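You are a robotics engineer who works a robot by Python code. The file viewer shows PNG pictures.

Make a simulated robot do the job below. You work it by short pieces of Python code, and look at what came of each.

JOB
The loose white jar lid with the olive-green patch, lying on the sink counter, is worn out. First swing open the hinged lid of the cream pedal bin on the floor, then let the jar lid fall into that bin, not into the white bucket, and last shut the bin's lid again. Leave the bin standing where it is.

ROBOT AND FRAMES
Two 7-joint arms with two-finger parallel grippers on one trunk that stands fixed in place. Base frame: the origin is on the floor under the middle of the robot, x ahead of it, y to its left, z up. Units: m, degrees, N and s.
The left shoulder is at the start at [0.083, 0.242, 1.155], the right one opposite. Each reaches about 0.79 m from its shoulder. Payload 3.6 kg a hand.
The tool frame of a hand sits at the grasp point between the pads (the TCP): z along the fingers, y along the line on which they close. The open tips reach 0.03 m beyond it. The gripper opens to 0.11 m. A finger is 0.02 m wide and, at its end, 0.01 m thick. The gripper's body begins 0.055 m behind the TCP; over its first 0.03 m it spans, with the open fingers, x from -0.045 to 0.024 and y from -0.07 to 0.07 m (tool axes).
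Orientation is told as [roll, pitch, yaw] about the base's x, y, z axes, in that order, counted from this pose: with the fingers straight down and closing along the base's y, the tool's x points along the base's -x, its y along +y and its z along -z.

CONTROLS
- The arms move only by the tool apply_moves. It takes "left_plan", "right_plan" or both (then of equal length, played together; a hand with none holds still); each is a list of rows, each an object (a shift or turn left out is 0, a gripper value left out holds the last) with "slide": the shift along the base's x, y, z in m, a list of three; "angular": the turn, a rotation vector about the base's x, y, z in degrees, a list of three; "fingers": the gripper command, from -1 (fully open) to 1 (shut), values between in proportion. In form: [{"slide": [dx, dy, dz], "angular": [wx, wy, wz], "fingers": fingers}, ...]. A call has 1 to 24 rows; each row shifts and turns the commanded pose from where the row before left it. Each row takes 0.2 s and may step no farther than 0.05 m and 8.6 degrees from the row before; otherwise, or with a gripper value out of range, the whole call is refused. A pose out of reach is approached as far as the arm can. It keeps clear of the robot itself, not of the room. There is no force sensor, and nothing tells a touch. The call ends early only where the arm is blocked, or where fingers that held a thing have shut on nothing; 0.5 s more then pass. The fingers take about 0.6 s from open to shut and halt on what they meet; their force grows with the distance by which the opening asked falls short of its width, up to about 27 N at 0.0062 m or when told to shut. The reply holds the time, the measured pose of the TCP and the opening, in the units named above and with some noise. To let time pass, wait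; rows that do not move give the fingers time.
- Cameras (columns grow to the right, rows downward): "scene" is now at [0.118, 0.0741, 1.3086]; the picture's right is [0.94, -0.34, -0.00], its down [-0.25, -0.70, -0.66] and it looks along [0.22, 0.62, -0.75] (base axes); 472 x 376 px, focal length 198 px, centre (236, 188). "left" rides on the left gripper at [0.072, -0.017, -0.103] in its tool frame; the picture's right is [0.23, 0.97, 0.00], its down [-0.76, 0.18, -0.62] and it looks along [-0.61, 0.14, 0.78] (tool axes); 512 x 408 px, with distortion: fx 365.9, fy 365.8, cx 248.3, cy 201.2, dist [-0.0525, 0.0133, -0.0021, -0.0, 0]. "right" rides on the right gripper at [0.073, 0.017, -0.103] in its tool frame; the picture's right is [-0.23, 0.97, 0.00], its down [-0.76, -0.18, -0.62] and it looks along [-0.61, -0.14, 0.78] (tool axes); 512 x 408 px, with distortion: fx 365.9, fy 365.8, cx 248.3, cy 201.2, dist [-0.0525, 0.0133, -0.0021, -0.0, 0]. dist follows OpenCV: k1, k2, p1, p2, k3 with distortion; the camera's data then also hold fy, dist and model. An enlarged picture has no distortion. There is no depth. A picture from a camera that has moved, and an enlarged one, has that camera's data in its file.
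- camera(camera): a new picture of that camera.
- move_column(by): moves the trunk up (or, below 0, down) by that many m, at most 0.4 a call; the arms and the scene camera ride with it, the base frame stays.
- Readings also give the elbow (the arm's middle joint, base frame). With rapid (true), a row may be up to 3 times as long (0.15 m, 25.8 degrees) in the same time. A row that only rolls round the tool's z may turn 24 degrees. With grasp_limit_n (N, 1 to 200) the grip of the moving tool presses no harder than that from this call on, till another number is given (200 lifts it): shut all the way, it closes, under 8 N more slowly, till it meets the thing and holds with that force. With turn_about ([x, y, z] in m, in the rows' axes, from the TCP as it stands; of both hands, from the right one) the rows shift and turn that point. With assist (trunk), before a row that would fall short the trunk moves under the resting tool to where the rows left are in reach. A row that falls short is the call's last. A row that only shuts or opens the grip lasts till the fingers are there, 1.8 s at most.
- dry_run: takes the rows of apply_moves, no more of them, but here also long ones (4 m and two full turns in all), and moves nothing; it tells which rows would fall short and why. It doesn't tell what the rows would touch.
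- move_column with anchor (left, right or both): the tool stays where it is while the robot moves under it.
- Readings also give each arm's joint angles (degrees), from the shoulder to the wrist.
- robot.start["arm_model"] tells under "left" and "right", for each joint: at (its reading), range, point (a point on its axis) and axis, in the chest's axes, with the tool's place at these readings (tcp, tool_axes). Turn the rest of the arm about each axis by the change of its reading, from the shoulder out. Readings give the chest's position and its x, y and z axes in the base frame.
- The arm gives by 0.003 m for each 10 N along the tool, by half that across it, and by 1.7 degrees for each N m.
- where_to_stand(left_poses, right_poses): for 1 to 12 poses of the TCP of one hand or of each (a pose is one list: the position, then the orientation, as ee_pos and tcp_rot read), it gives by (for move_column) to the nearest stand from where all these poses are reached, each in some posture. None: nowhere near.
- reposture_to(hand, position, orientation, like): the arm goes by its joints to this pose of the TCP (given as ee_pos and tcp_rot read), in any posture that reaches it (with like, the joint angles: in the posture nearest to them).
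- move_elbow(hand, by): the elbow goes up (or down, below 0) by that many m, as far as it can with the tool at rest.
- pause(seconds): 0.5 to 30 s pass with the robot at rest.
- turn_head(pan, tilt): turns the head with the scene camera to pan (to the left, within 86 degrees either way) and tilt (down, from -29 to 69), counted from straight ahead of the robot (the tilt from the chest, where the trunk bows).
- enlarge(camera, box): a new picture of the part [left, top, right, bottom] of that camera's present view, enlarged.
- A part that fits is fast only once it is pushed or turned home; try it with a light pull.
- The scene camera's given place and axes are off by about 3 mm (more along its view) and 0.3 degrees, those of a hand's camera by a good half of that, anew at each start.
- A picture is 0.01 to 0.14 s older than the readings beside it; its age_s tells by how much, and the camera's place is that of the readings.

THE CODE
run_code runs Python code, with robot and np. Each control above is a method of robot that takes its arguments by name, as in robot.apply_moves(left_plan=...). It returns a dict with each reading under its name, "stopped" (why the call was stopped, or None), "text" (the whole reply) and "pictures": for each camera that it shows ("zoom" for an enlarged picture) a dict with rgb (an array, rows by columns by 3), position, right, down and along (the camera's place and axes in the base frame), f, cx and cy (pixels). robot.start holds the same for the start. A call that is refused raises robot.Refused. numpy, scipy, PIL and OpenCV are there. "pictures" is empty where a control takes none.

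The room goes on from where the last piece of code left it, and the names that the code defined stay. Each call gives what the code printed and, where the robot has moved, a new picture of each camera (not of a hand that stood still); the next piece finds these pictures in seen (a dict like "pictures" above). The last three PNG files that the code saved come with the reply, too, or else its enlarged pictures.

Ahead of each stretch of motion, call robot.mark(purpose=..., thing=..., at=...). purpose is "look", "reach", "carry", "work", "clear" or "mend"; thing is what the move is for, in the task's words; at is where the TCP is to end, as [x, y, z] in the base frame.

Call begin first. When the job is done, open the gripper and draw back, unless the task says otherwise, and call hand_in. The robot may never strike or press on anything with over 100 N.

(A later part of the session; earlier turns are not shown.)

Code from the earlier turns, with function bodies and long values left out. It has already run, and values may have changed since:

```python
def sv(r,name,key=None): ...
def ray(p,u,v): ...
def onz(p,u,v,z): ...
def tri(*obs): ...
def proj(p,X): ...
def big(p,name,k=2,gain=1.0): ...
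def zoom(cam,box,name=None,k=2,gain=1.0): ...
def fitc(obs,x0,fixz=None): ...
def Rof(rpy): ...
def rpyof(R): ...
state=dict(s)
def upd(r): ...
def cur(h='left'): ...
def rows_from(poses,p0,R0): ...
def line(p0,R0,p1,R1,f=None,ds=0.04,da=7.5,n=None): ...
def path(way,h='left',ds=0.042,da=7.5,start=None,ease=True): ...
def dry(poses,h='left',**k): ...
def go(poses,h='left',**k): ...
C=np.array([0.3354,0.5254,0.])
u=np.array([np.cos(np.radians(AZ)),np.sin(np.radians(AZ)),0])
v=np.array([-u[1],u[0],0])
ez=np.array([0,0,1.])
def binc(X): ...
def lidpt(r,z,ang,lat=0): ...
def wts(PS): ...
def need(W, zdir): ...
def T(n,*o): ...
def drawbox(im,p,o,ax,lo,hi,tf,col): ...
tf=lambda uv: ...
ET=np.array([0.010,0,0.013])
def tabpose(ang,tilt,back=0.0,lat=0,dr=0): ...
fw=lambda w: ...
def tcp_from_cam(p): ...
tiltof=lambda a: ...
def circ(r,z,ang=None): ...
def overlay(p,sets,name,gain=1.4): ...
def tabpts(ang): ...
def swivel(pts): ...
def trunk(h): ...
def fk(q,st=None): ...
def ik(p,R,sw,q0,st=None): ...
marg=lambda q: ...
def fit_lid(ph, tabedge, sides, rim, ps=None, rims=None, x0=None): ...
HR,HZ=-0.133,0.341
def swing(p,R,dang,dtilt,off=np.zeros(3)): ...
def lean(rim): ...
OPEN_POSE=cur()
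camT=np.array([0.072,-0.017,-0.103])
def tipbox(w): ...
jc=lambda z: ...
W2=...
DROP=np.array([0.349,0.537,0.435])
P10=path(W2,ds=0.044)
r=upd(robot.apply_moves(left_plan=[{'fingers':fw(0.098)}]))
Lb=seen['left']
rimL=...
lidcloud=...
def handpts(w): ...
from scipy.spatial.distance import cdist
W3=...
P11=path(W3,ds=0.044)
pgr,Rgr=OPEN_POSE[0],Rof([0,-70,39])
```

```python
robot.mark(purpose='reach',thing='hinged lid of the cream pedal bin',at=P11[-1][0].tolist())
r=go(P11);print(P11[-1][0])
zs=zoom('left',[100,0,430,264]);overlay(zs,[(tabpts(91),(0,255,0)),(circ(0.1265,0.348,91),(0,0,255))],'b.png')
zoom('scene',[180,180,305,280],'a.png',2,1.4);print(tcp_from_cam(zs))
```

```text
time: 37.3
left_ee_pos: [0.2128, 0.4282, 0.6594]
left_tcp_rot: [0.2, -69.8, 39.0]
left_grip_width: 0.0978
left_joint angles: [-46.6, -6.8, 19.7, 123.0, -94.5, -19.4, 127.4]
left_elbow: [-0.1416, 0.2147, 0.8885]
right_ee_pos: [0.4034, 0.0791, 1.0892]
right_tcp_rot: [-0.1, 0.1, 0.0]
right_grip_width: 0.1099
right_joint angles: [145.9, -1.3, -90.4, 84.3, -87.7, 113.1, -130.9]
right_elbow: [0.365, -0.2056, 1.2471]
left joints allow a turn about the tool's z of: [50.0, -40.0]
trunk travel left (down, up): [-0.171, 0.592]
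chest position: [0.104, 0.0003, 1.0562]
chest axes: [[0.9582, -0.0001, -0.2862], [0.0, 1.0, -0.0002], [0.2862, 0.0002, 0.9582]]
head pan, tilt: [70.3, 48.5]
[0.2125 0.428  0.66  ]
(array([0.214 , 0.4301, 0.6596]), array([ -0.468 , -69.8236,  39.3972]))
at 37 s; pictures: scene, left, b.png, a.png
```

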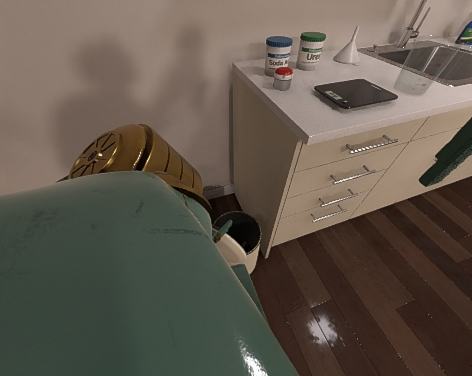

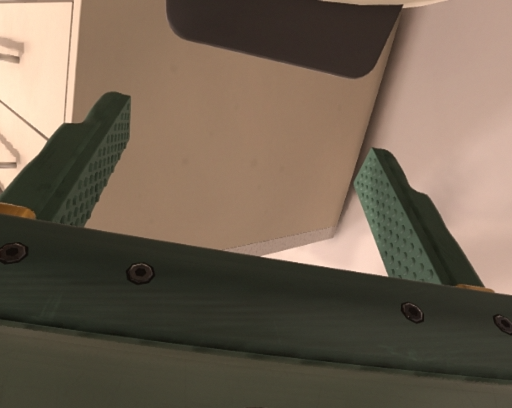

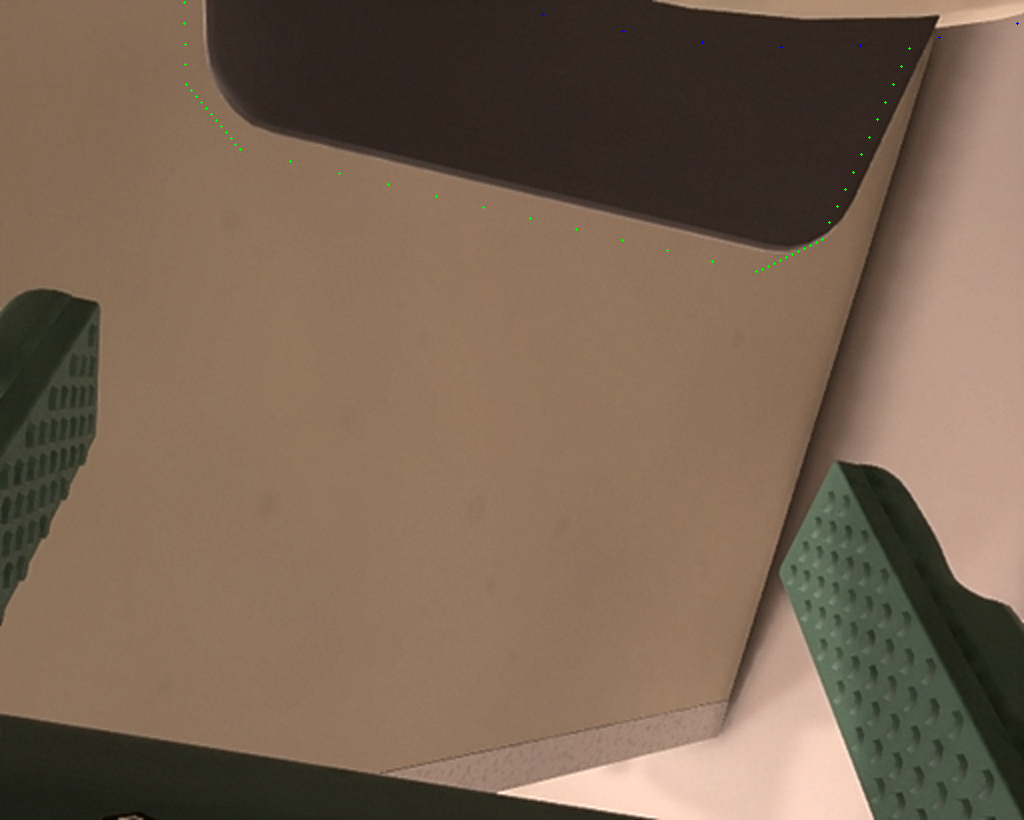

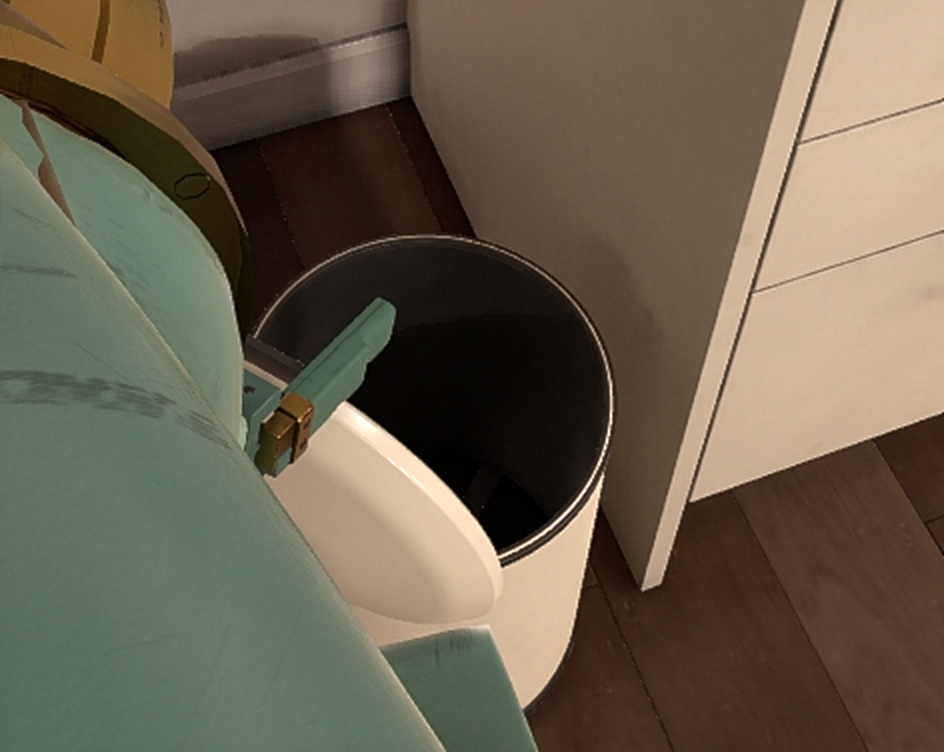

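```python
ft,e=fit_lid(zs,[(280,128),(520,185),(765,243)],[(207,3),(211,60),(938,17),(848,210)],[(655,1),(720,10),(800,17),(938,17)],x0=[-0.147,0.62,0,90,0]);print(ft,e)
p0,R0_=cur();print(binc(p0+R0_@ET))
Rgr=Rof([0,-70,39.2])
Eg=C+u*(-0.1445)+v*0.0010+ez*0.6025
pgr=Eg-Rgr@ET;print(pgr,OPEN_POSE[0])
dry([(pgr,Rgr)]+[swing(pgr,Rgr,-d,-d*0.53) for d in range(5,86,5)])
print(binc(swing(pgr,Rgr,-91,-48)[0]+swing(pgr,Rgr,-91,-48)[1]@ET))
```

```text
[-0.1473  0.6176  0.0024 90.8591 -0.1408] 0.0003805950537063424
[-0.1477  0.0017  0.6455]
[0.2157 0.4297 0.6163] [0.2154 0.4288 0.6168]
18 rows: left hand would fall short: row 17, 18 (row 17: the arm is stretched; short by 0.009 m and 1.0 degrees; the last pose is in reach with the trunk moved by -0.1 m; with assist the robot looks for a place from which the rows are in reach)
[0.1287 0.001  0.3479]
at 37 s; pictures: scene
```

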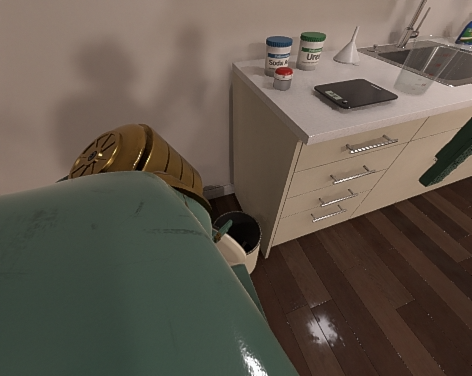

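```python
Eg=C+u*(-0.1445)+v*0.0012+ez*0.6018;pgr=Eg-Rgr@ET
p0,R0_=cur()
robot.mark(purpose='reach',thing='hinged lid of the cream pedal bin',at=pgr.tolist())
r=go([(p0+(pgr-p0)*t,Rgr,fw(0.098)) for t in (0.5,0.87,1.0)]+[(pgr,Rgr,1.0)],grasp_limit_n=12);print(pgr)
zs=zoom('left',[100,60,400,300],'b.png',2,1.4)
zoom('scene',[180,180,305,280],'a.png',2,1.4);
p0,R0_=cur();print(binc(p0+R0_@ET))
P12=[swing(p0,R0_,-d,-d*0.53) for d in (3,9,16,23,30,37,44,51,57,61)];dry(P12);
```

```text
time: 40.0
left_ee_pos: [0.2157, 0.429, 0.6164]
left_tcp_rot: [-0.4, -70.1, 39.9]
left_grip_width: 0.0729
left_joint angles: [-42.4, -1.7, 15.6, 112.9, -100.4, -27.2, 139.3]
left_elbow: [-0.1315, 0.2413, 0.8648]
right_ee_pos: [0.4036, 0.0788, 1.0893]
right_tcp_rot: [-0.1, 0.1, 0.0]
right_grip_width: 0.1099
right_joint angles: [145.9, -1.3, -90.4, 84.3, -87.7, 113.1, -130.9]
right_elbow: [0.3629, -0.2075, 1.249]
left joints allow a turn about the tool's z of: [70.0, -30.0]
trunk travel left (down, up): [-0.171, 0.592]
chest position: [0.1042, -0.0001, 1.0562]
chest axes: [[0.9581, 0.0, -0.2864], [0.0001, 1.0, 0.0002], [0.2864, -0.0002, 0.9581]]
head pan, tilt: [70.3, 48.5]
[0.2155 0.4298 0.6156]
[-0.1449  0.0005  0.6026]
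10 rows: every row is in reach
at 40 s; pictures: scene, left, b.png, a.png
```

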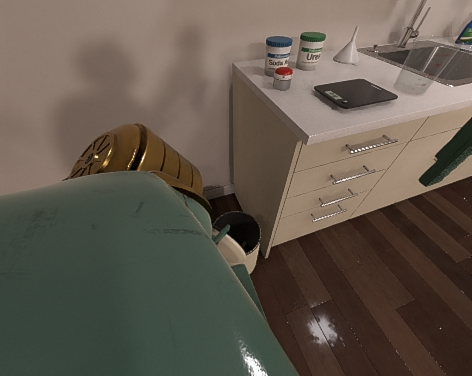

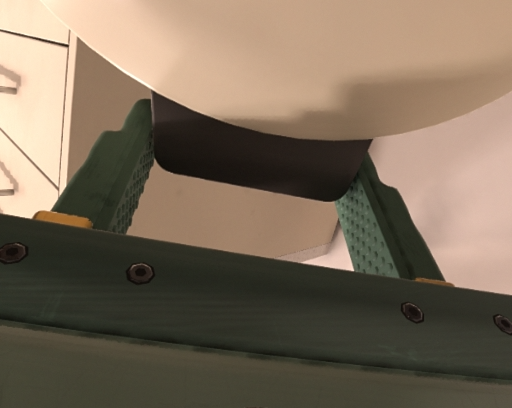

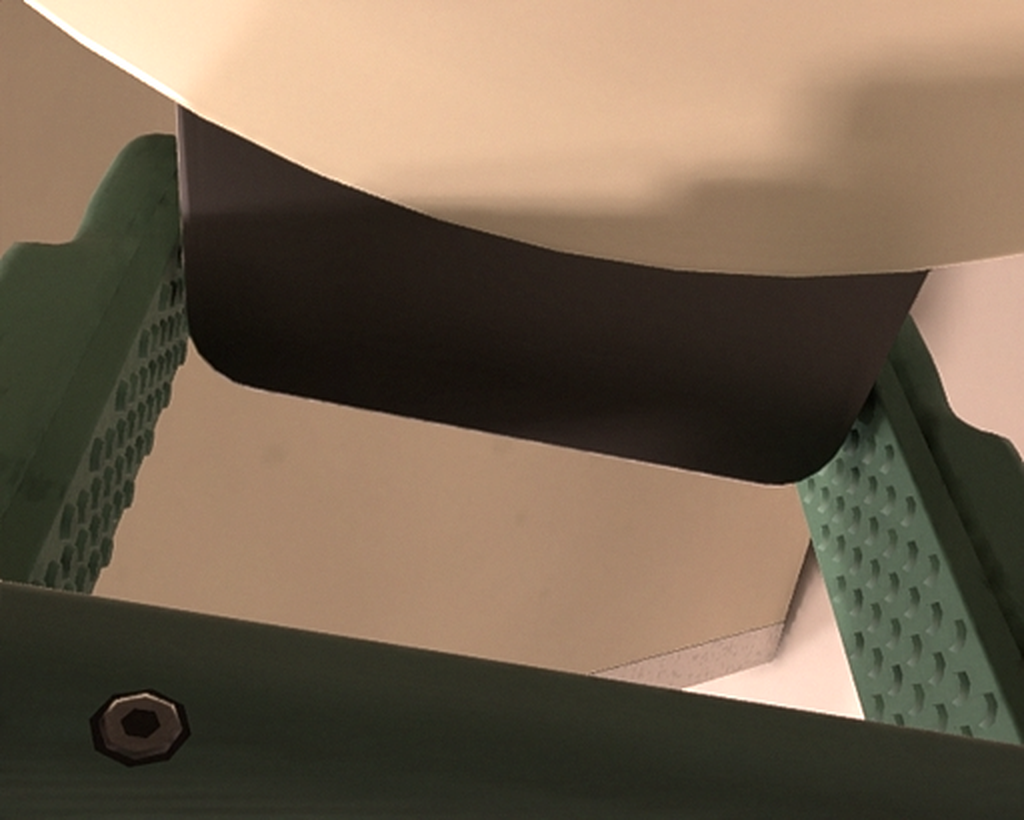

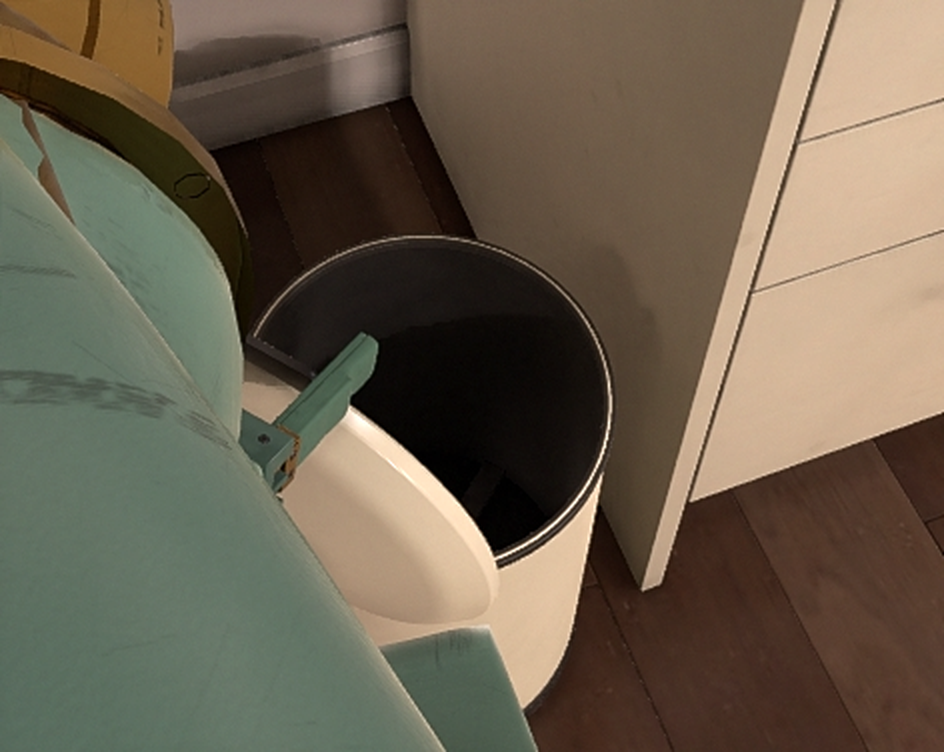

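```python
robot.mark(purpose='work',thing='hinged lid of the cream pedal bin',at=P12[-1][0].tolist())
r=go(P12);print(P12[-1][0])
if r['stopped'] is None and r['left_grip_width']>0.068:
    r=upd(robot.move_column(by=-0.1,anchor='left'));print(r['text'])
zs=zoom('left',[100,60,400,300]);overlay(zs,[(tabpts(30),(0,255,0)),(circ(0.1265,0.348,30),(0,0,255))],'b.png')
zu=zoom('scene',[180,190,290,280])
overlay(zu,[(circ(0.1255,0.334),(255,0,0)),(circ(0.126,0.0),(255,0,0)),(circ(0.1265,0.342,30),(0,255,0))],'a.png')
p0,R0_=cur();e=binc(p0+R0_@ET);print(e,np.hypot(e[0]-HR,e[2]-HZ),np.degrees(np.arctan2(e[2]-HZ,e[0]-HR)))
```

```text
time: 42.5
left_ee_pos: [0.4052, 0.5846, 0.4953]
left_tcp_rot: [0.0, -37.9, 39.2]
left_grip_width: 0.073
left_joint angles: [2.5, 44.9, -10.7, 70.6, 15.4, -32.5, 73.5]
left_elbow: [0.097, 0.4589, 0.8264]
right_ee_pos: [0.4036, 0.0791, 1.0893]
right_tcp_rot: [-0.1, 0.1, 0.0]
right_grip_width: 0.1099
right_joint angles: [146.0, -1.3, -90.4, 84.2, -87.7, 113.2, -130.9]
right_elbow: [0.3629, -0.2059, 1.2509]
left joints allow a turn about the tool's z of: [350.0, -270.0]
trunk travel left (down, up): [-0.171, 0.592]
chest position: [0.1034, -0.0003, 1.0569]
chest axes: [[0.9579, -0.0002, -0.2871], [0.0001, 1.0, -0.0002], [0.2871, 0.0001, 0.9579]]
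head pan, tilt: [70.3, 48.5]
[0.4051 0.5823 0.4946]
time: 44.6
left_ee_pos: [0.4045, 0.5833, 0.4955]
left_tcp_rot: [0.2, -37.8, 39.2]
left_grip_width: 0.073
left_joint angles: [-18.2, 56.1, 8.3, 99.9, 23.1, -45.1, 84.6]
left_elbow: [0.0769, 0.5054, 0.8076]
right_ee_pos: [0.4047, 0.0801, 0.9912]
right_tcp_rot: [0.0, 0.1, -0.1]
right_grip_width: 0.1099
right_joint angles: [153.6, -0.9, -84.5, 91.6, -88.1, 113.4, -121.9]
right_elbow: [0.4104, -0.208, 1.1484]
trunk travel left (down, up): [-0.071, 0.692]
chest position: [0.1494, 0.0005, 0.9593]
chest axes: [[0.9091, -0.0001, -0.4166], [0.0001, 1.0, -0.0002], [0.4166, 0.0001, 0.9091]]
head pan, tilt: [70.3, 48.5]
[0.0902 0.0016 0.4791] 0.26247202365961936 31.745518862101257
at 45 s; pictures: scene, right, left, b.png, a.png
```

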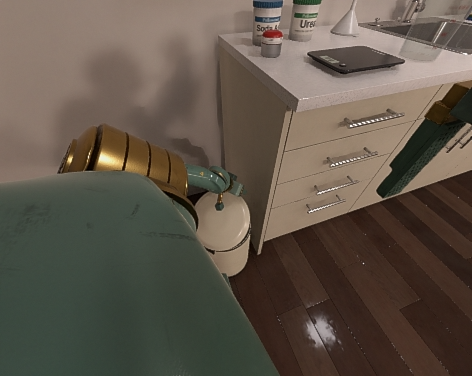

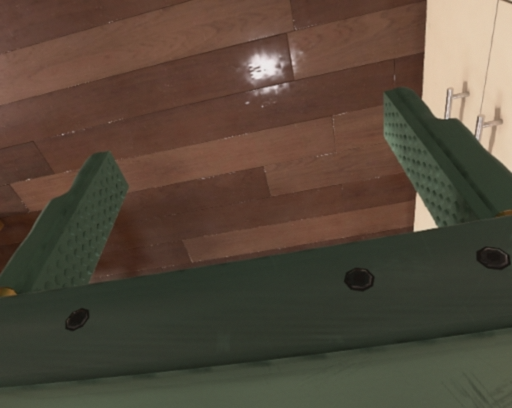

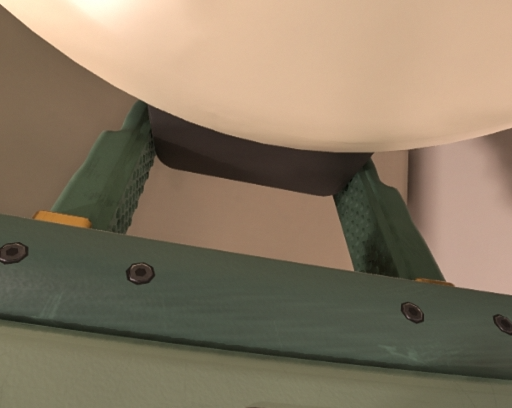

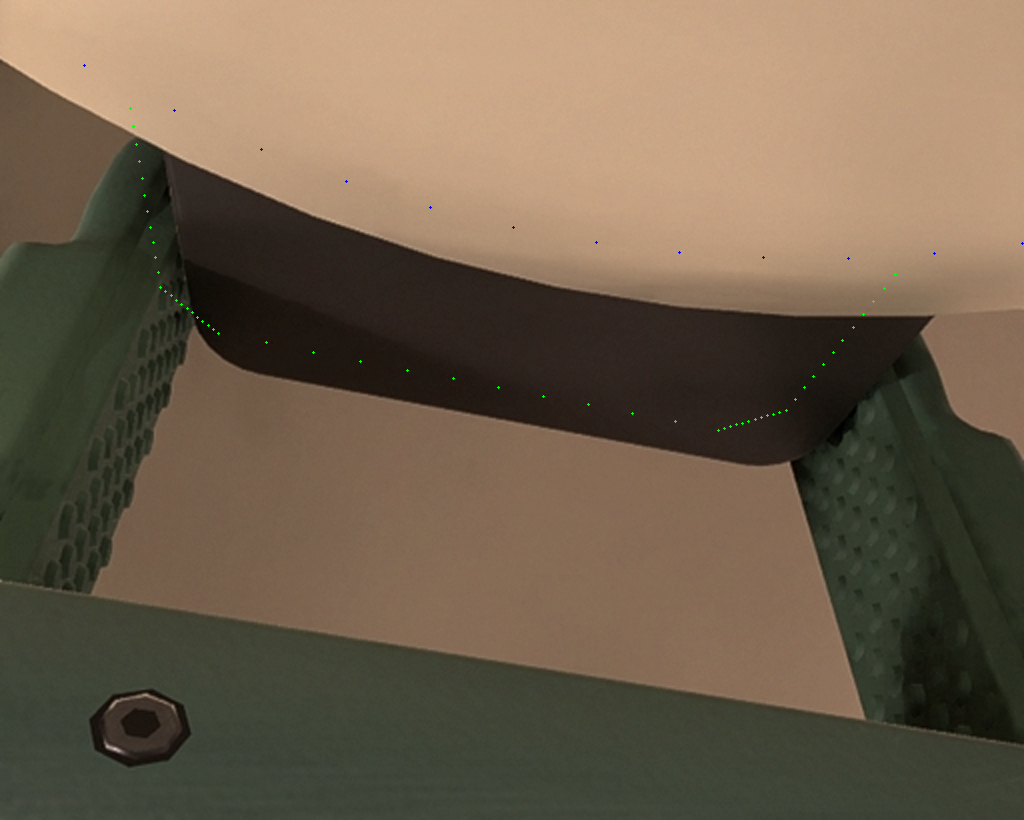

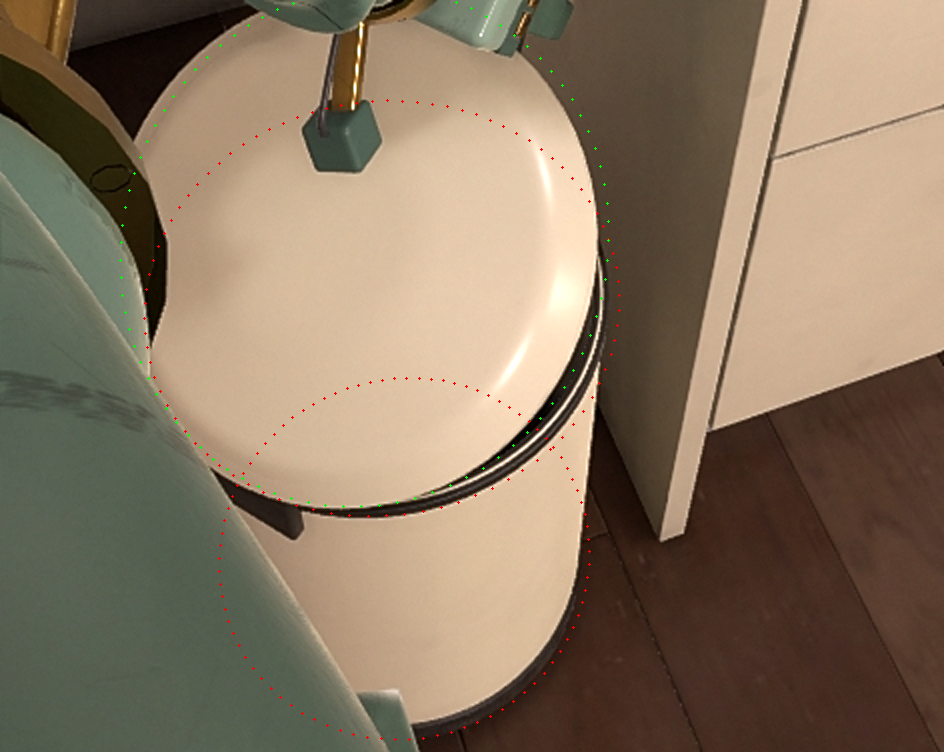

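```python
p0,R0_=cur()
P13=[swing(p0,R0_,-d,-d*15.8/30.6) for d in (3,9,15,21,26,29,30.6)]
assert 'every row' in dry(P13)['text']
print(binc(P13[-1][0]+P13[-1][1]@ET))
robot.mark(purpose='work',thing='hinged lid of the cream pedal bin',at=P13[-1][0].tolist())
r=go(P13);print(P13[-1][0])
zs=zoom('left',[100,60,400,300]);overlay(zs,[(tabpts(0),(0,255,0))],'b.png')
zu=zoom('scene',[185,175,285,255],'a.png',2,1.5)
```

```text
7 rows: every row is in reach
[0.1294 0.0016 0.3462]
time: 46.3
left_ee_pos: [0.4387, 0.6108, 0.3625]
left_tcp_rot: [-0.1, -22.3, 39.2]
left_grip_width: 0.0728
left_joint angles: [25.8, 50.4, -28.9, 51.3, 59.9, -31.8, 41.2]
left_elbow: [0.1973, 0.471, 0.7393]
right_ee_pos: [0.4027, 0.0798, 0.9896]
right_tcp_rot: [0.0, 0.2, 0.0]
right_grip_width: 0.1099
right_joint angles: [153.5, -0.7, -84.4, 91.9, -88.0, 113.3, -121.8]
right_elbow: [0.4107, -0.2103, 1.1482]
left joints allow a turn about the tool's z of: [360.0, -250.0]
trunk travel left (down, up): [-0.071, 0.692]
chest position: [0.1492, 0.0004, 0.9594]
chest axes: [[0.9092, 0.0003, -0.4164], [-0.0003, 1.0, 0.0001], [0.4164, 0.0, 0.9092]]
head pan, tilt: [70.3, 48.5]
[0.4384 0.6108 0.362 ]
at 46 s; pictures: scene, left, b.png, a.png
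```

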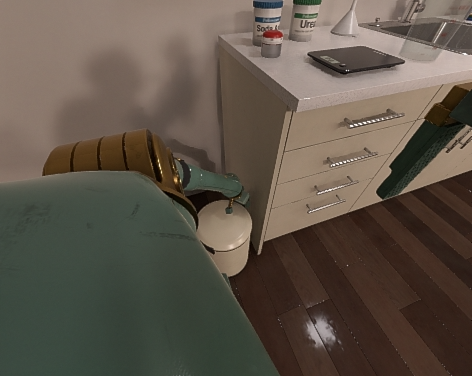

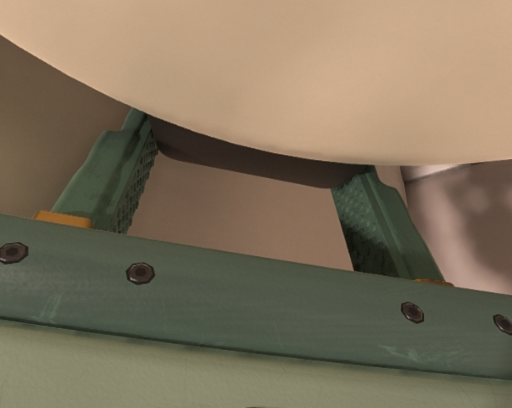

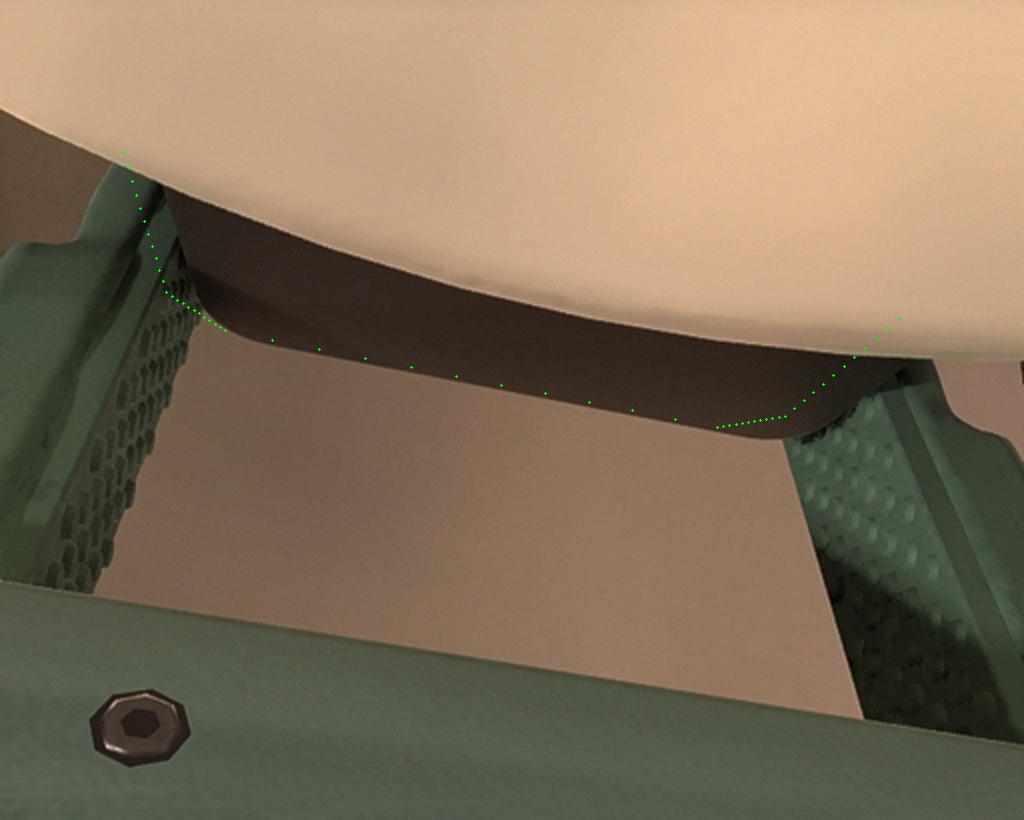

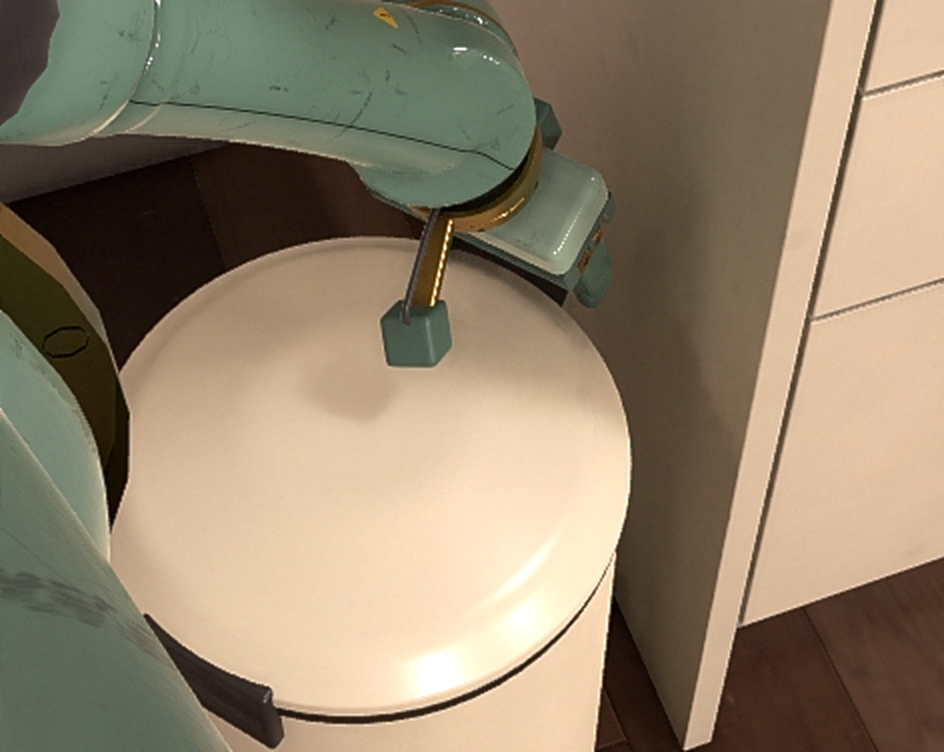

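```python
p0,R0_=cur()
END=np.array([0.35,0.55,0.56])
P14=[(p0,R0_,fw(0.092))]+path([(p0-R0_[:,2]*0.055+u*0.004,R0_,fw(0.092)),(END,Rof([0,-3,39]),-1.0)])
assert 'every row' in dry(P14)['text']
robot.mark(purpose='clear',thing='hinged lid of the cream pedal bin',at=END.tolist())
r=go(P14)
zs=zoom('left',[100,0,400,240]);overlay(zs,[(tabpts(0),(0,255,0)),(circ(0.1265,0.348,0),(0,0,255))],'b.png',1.1)
zu=zoom('scene',[180,190,290,280])
overlay(zu,[(circ(0.1245,0.3345),(255,0,0)),(circ(0.126,0.0),(255,0,0))],'a.png')
zoom('scene',[215,0,472,205],'c.png',2,1.3);
```

```text
7 rows: every row is in reach
time: 48.6
left_ee_pos: [0.3514, 0.5502, 0.5588]
left_tcp_rot: [0.2, -2.8, 38.8]
left_grip_width: 0.1095
left_joint angles: [-5.7, 110.8, -36.5, 107.7, 91.8, -21.8, 65.2]
left_elbow: [0.2362, 0.5373, 1.0209]
right_ee_pos: [0.4035, 0.0796, 0.9896]
right_tcp_rot: [-0.1, 0.3, 0.1]
right_grip_width: 0.1099
right_joint angles: [153.7, -0.9, -84.4, 91.6, -88.0, 113.6, -121.9]
right_elbow: [0.4103, -0.2069, 1.15]
left joints allow a turn about the tool's z of: [240.0, -170.0]
trunk travel left (down, up): [-0.071, 0.692]
chest position: [0.1525, -0.0007, 0.9577]
chest axes: [[0.9082, -0.0002, -0.4186], [0.0001, 1.0, -0.0003], [0.4186, 0.0002, 0.9082]]
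head pan, tilt: [70.3, 48.5]
at 49 s; pictures: scene, left, b.png, a.png, c.png
```

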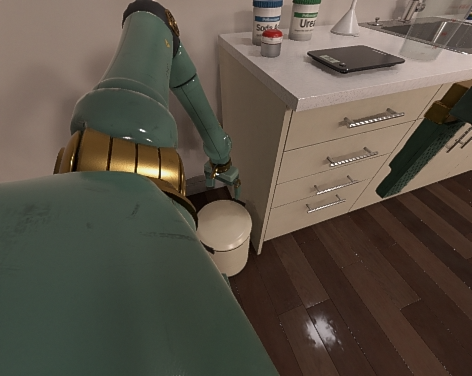

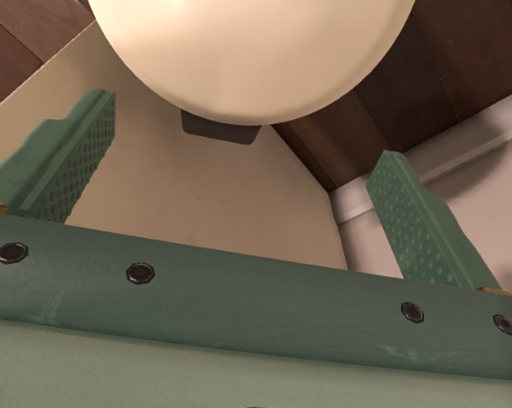

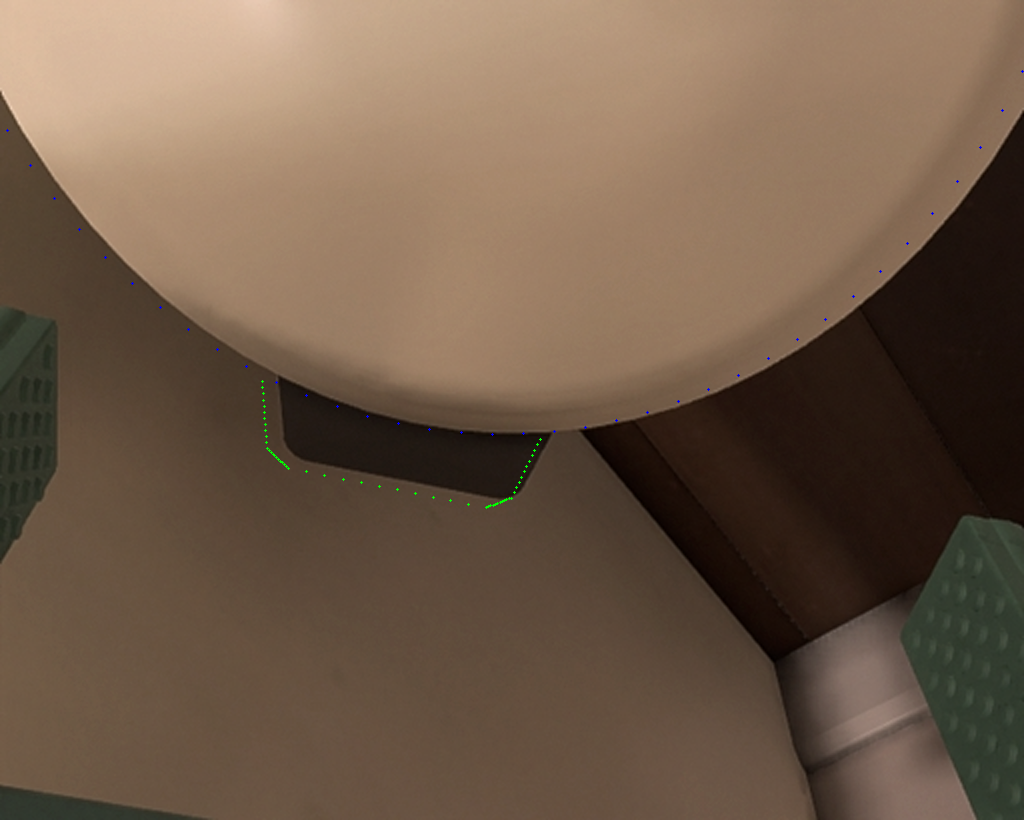

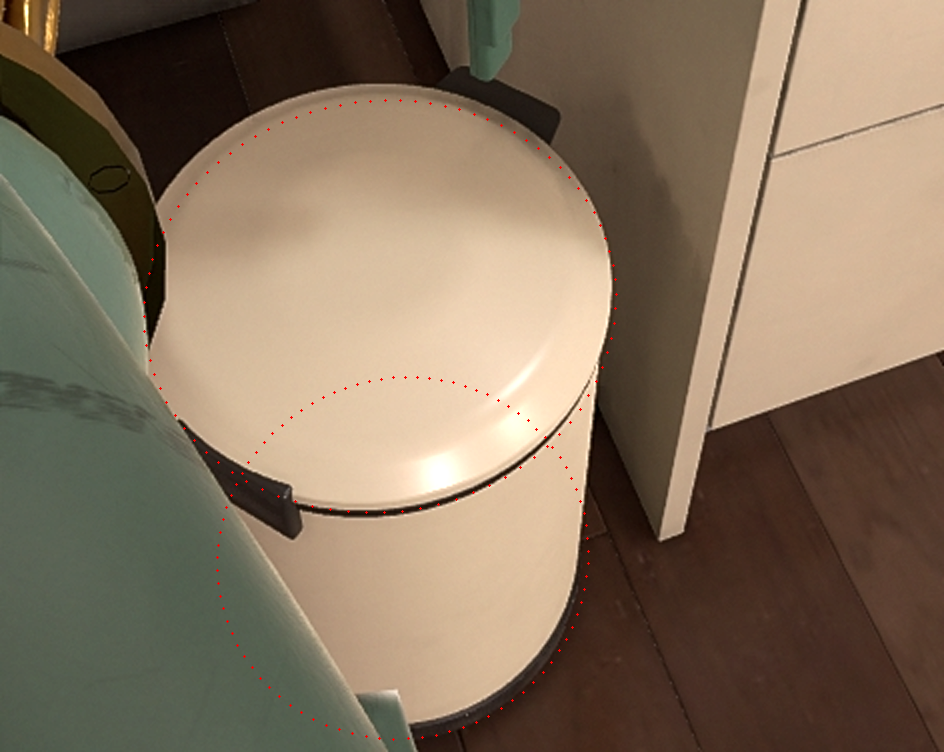

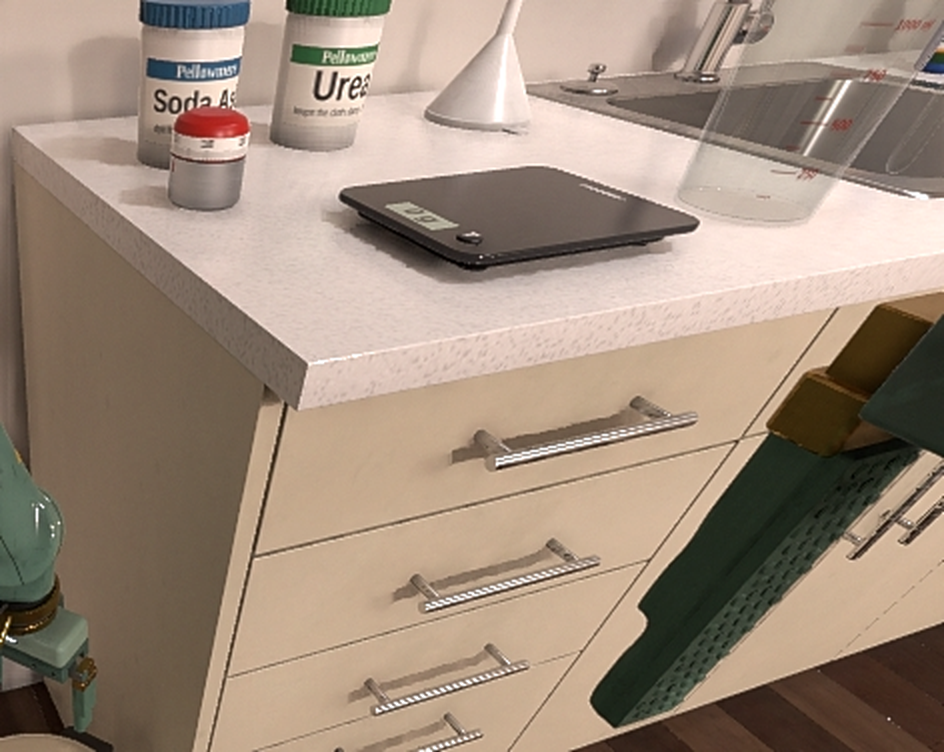

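Request:
hand_in()

```text
Handed in.
```

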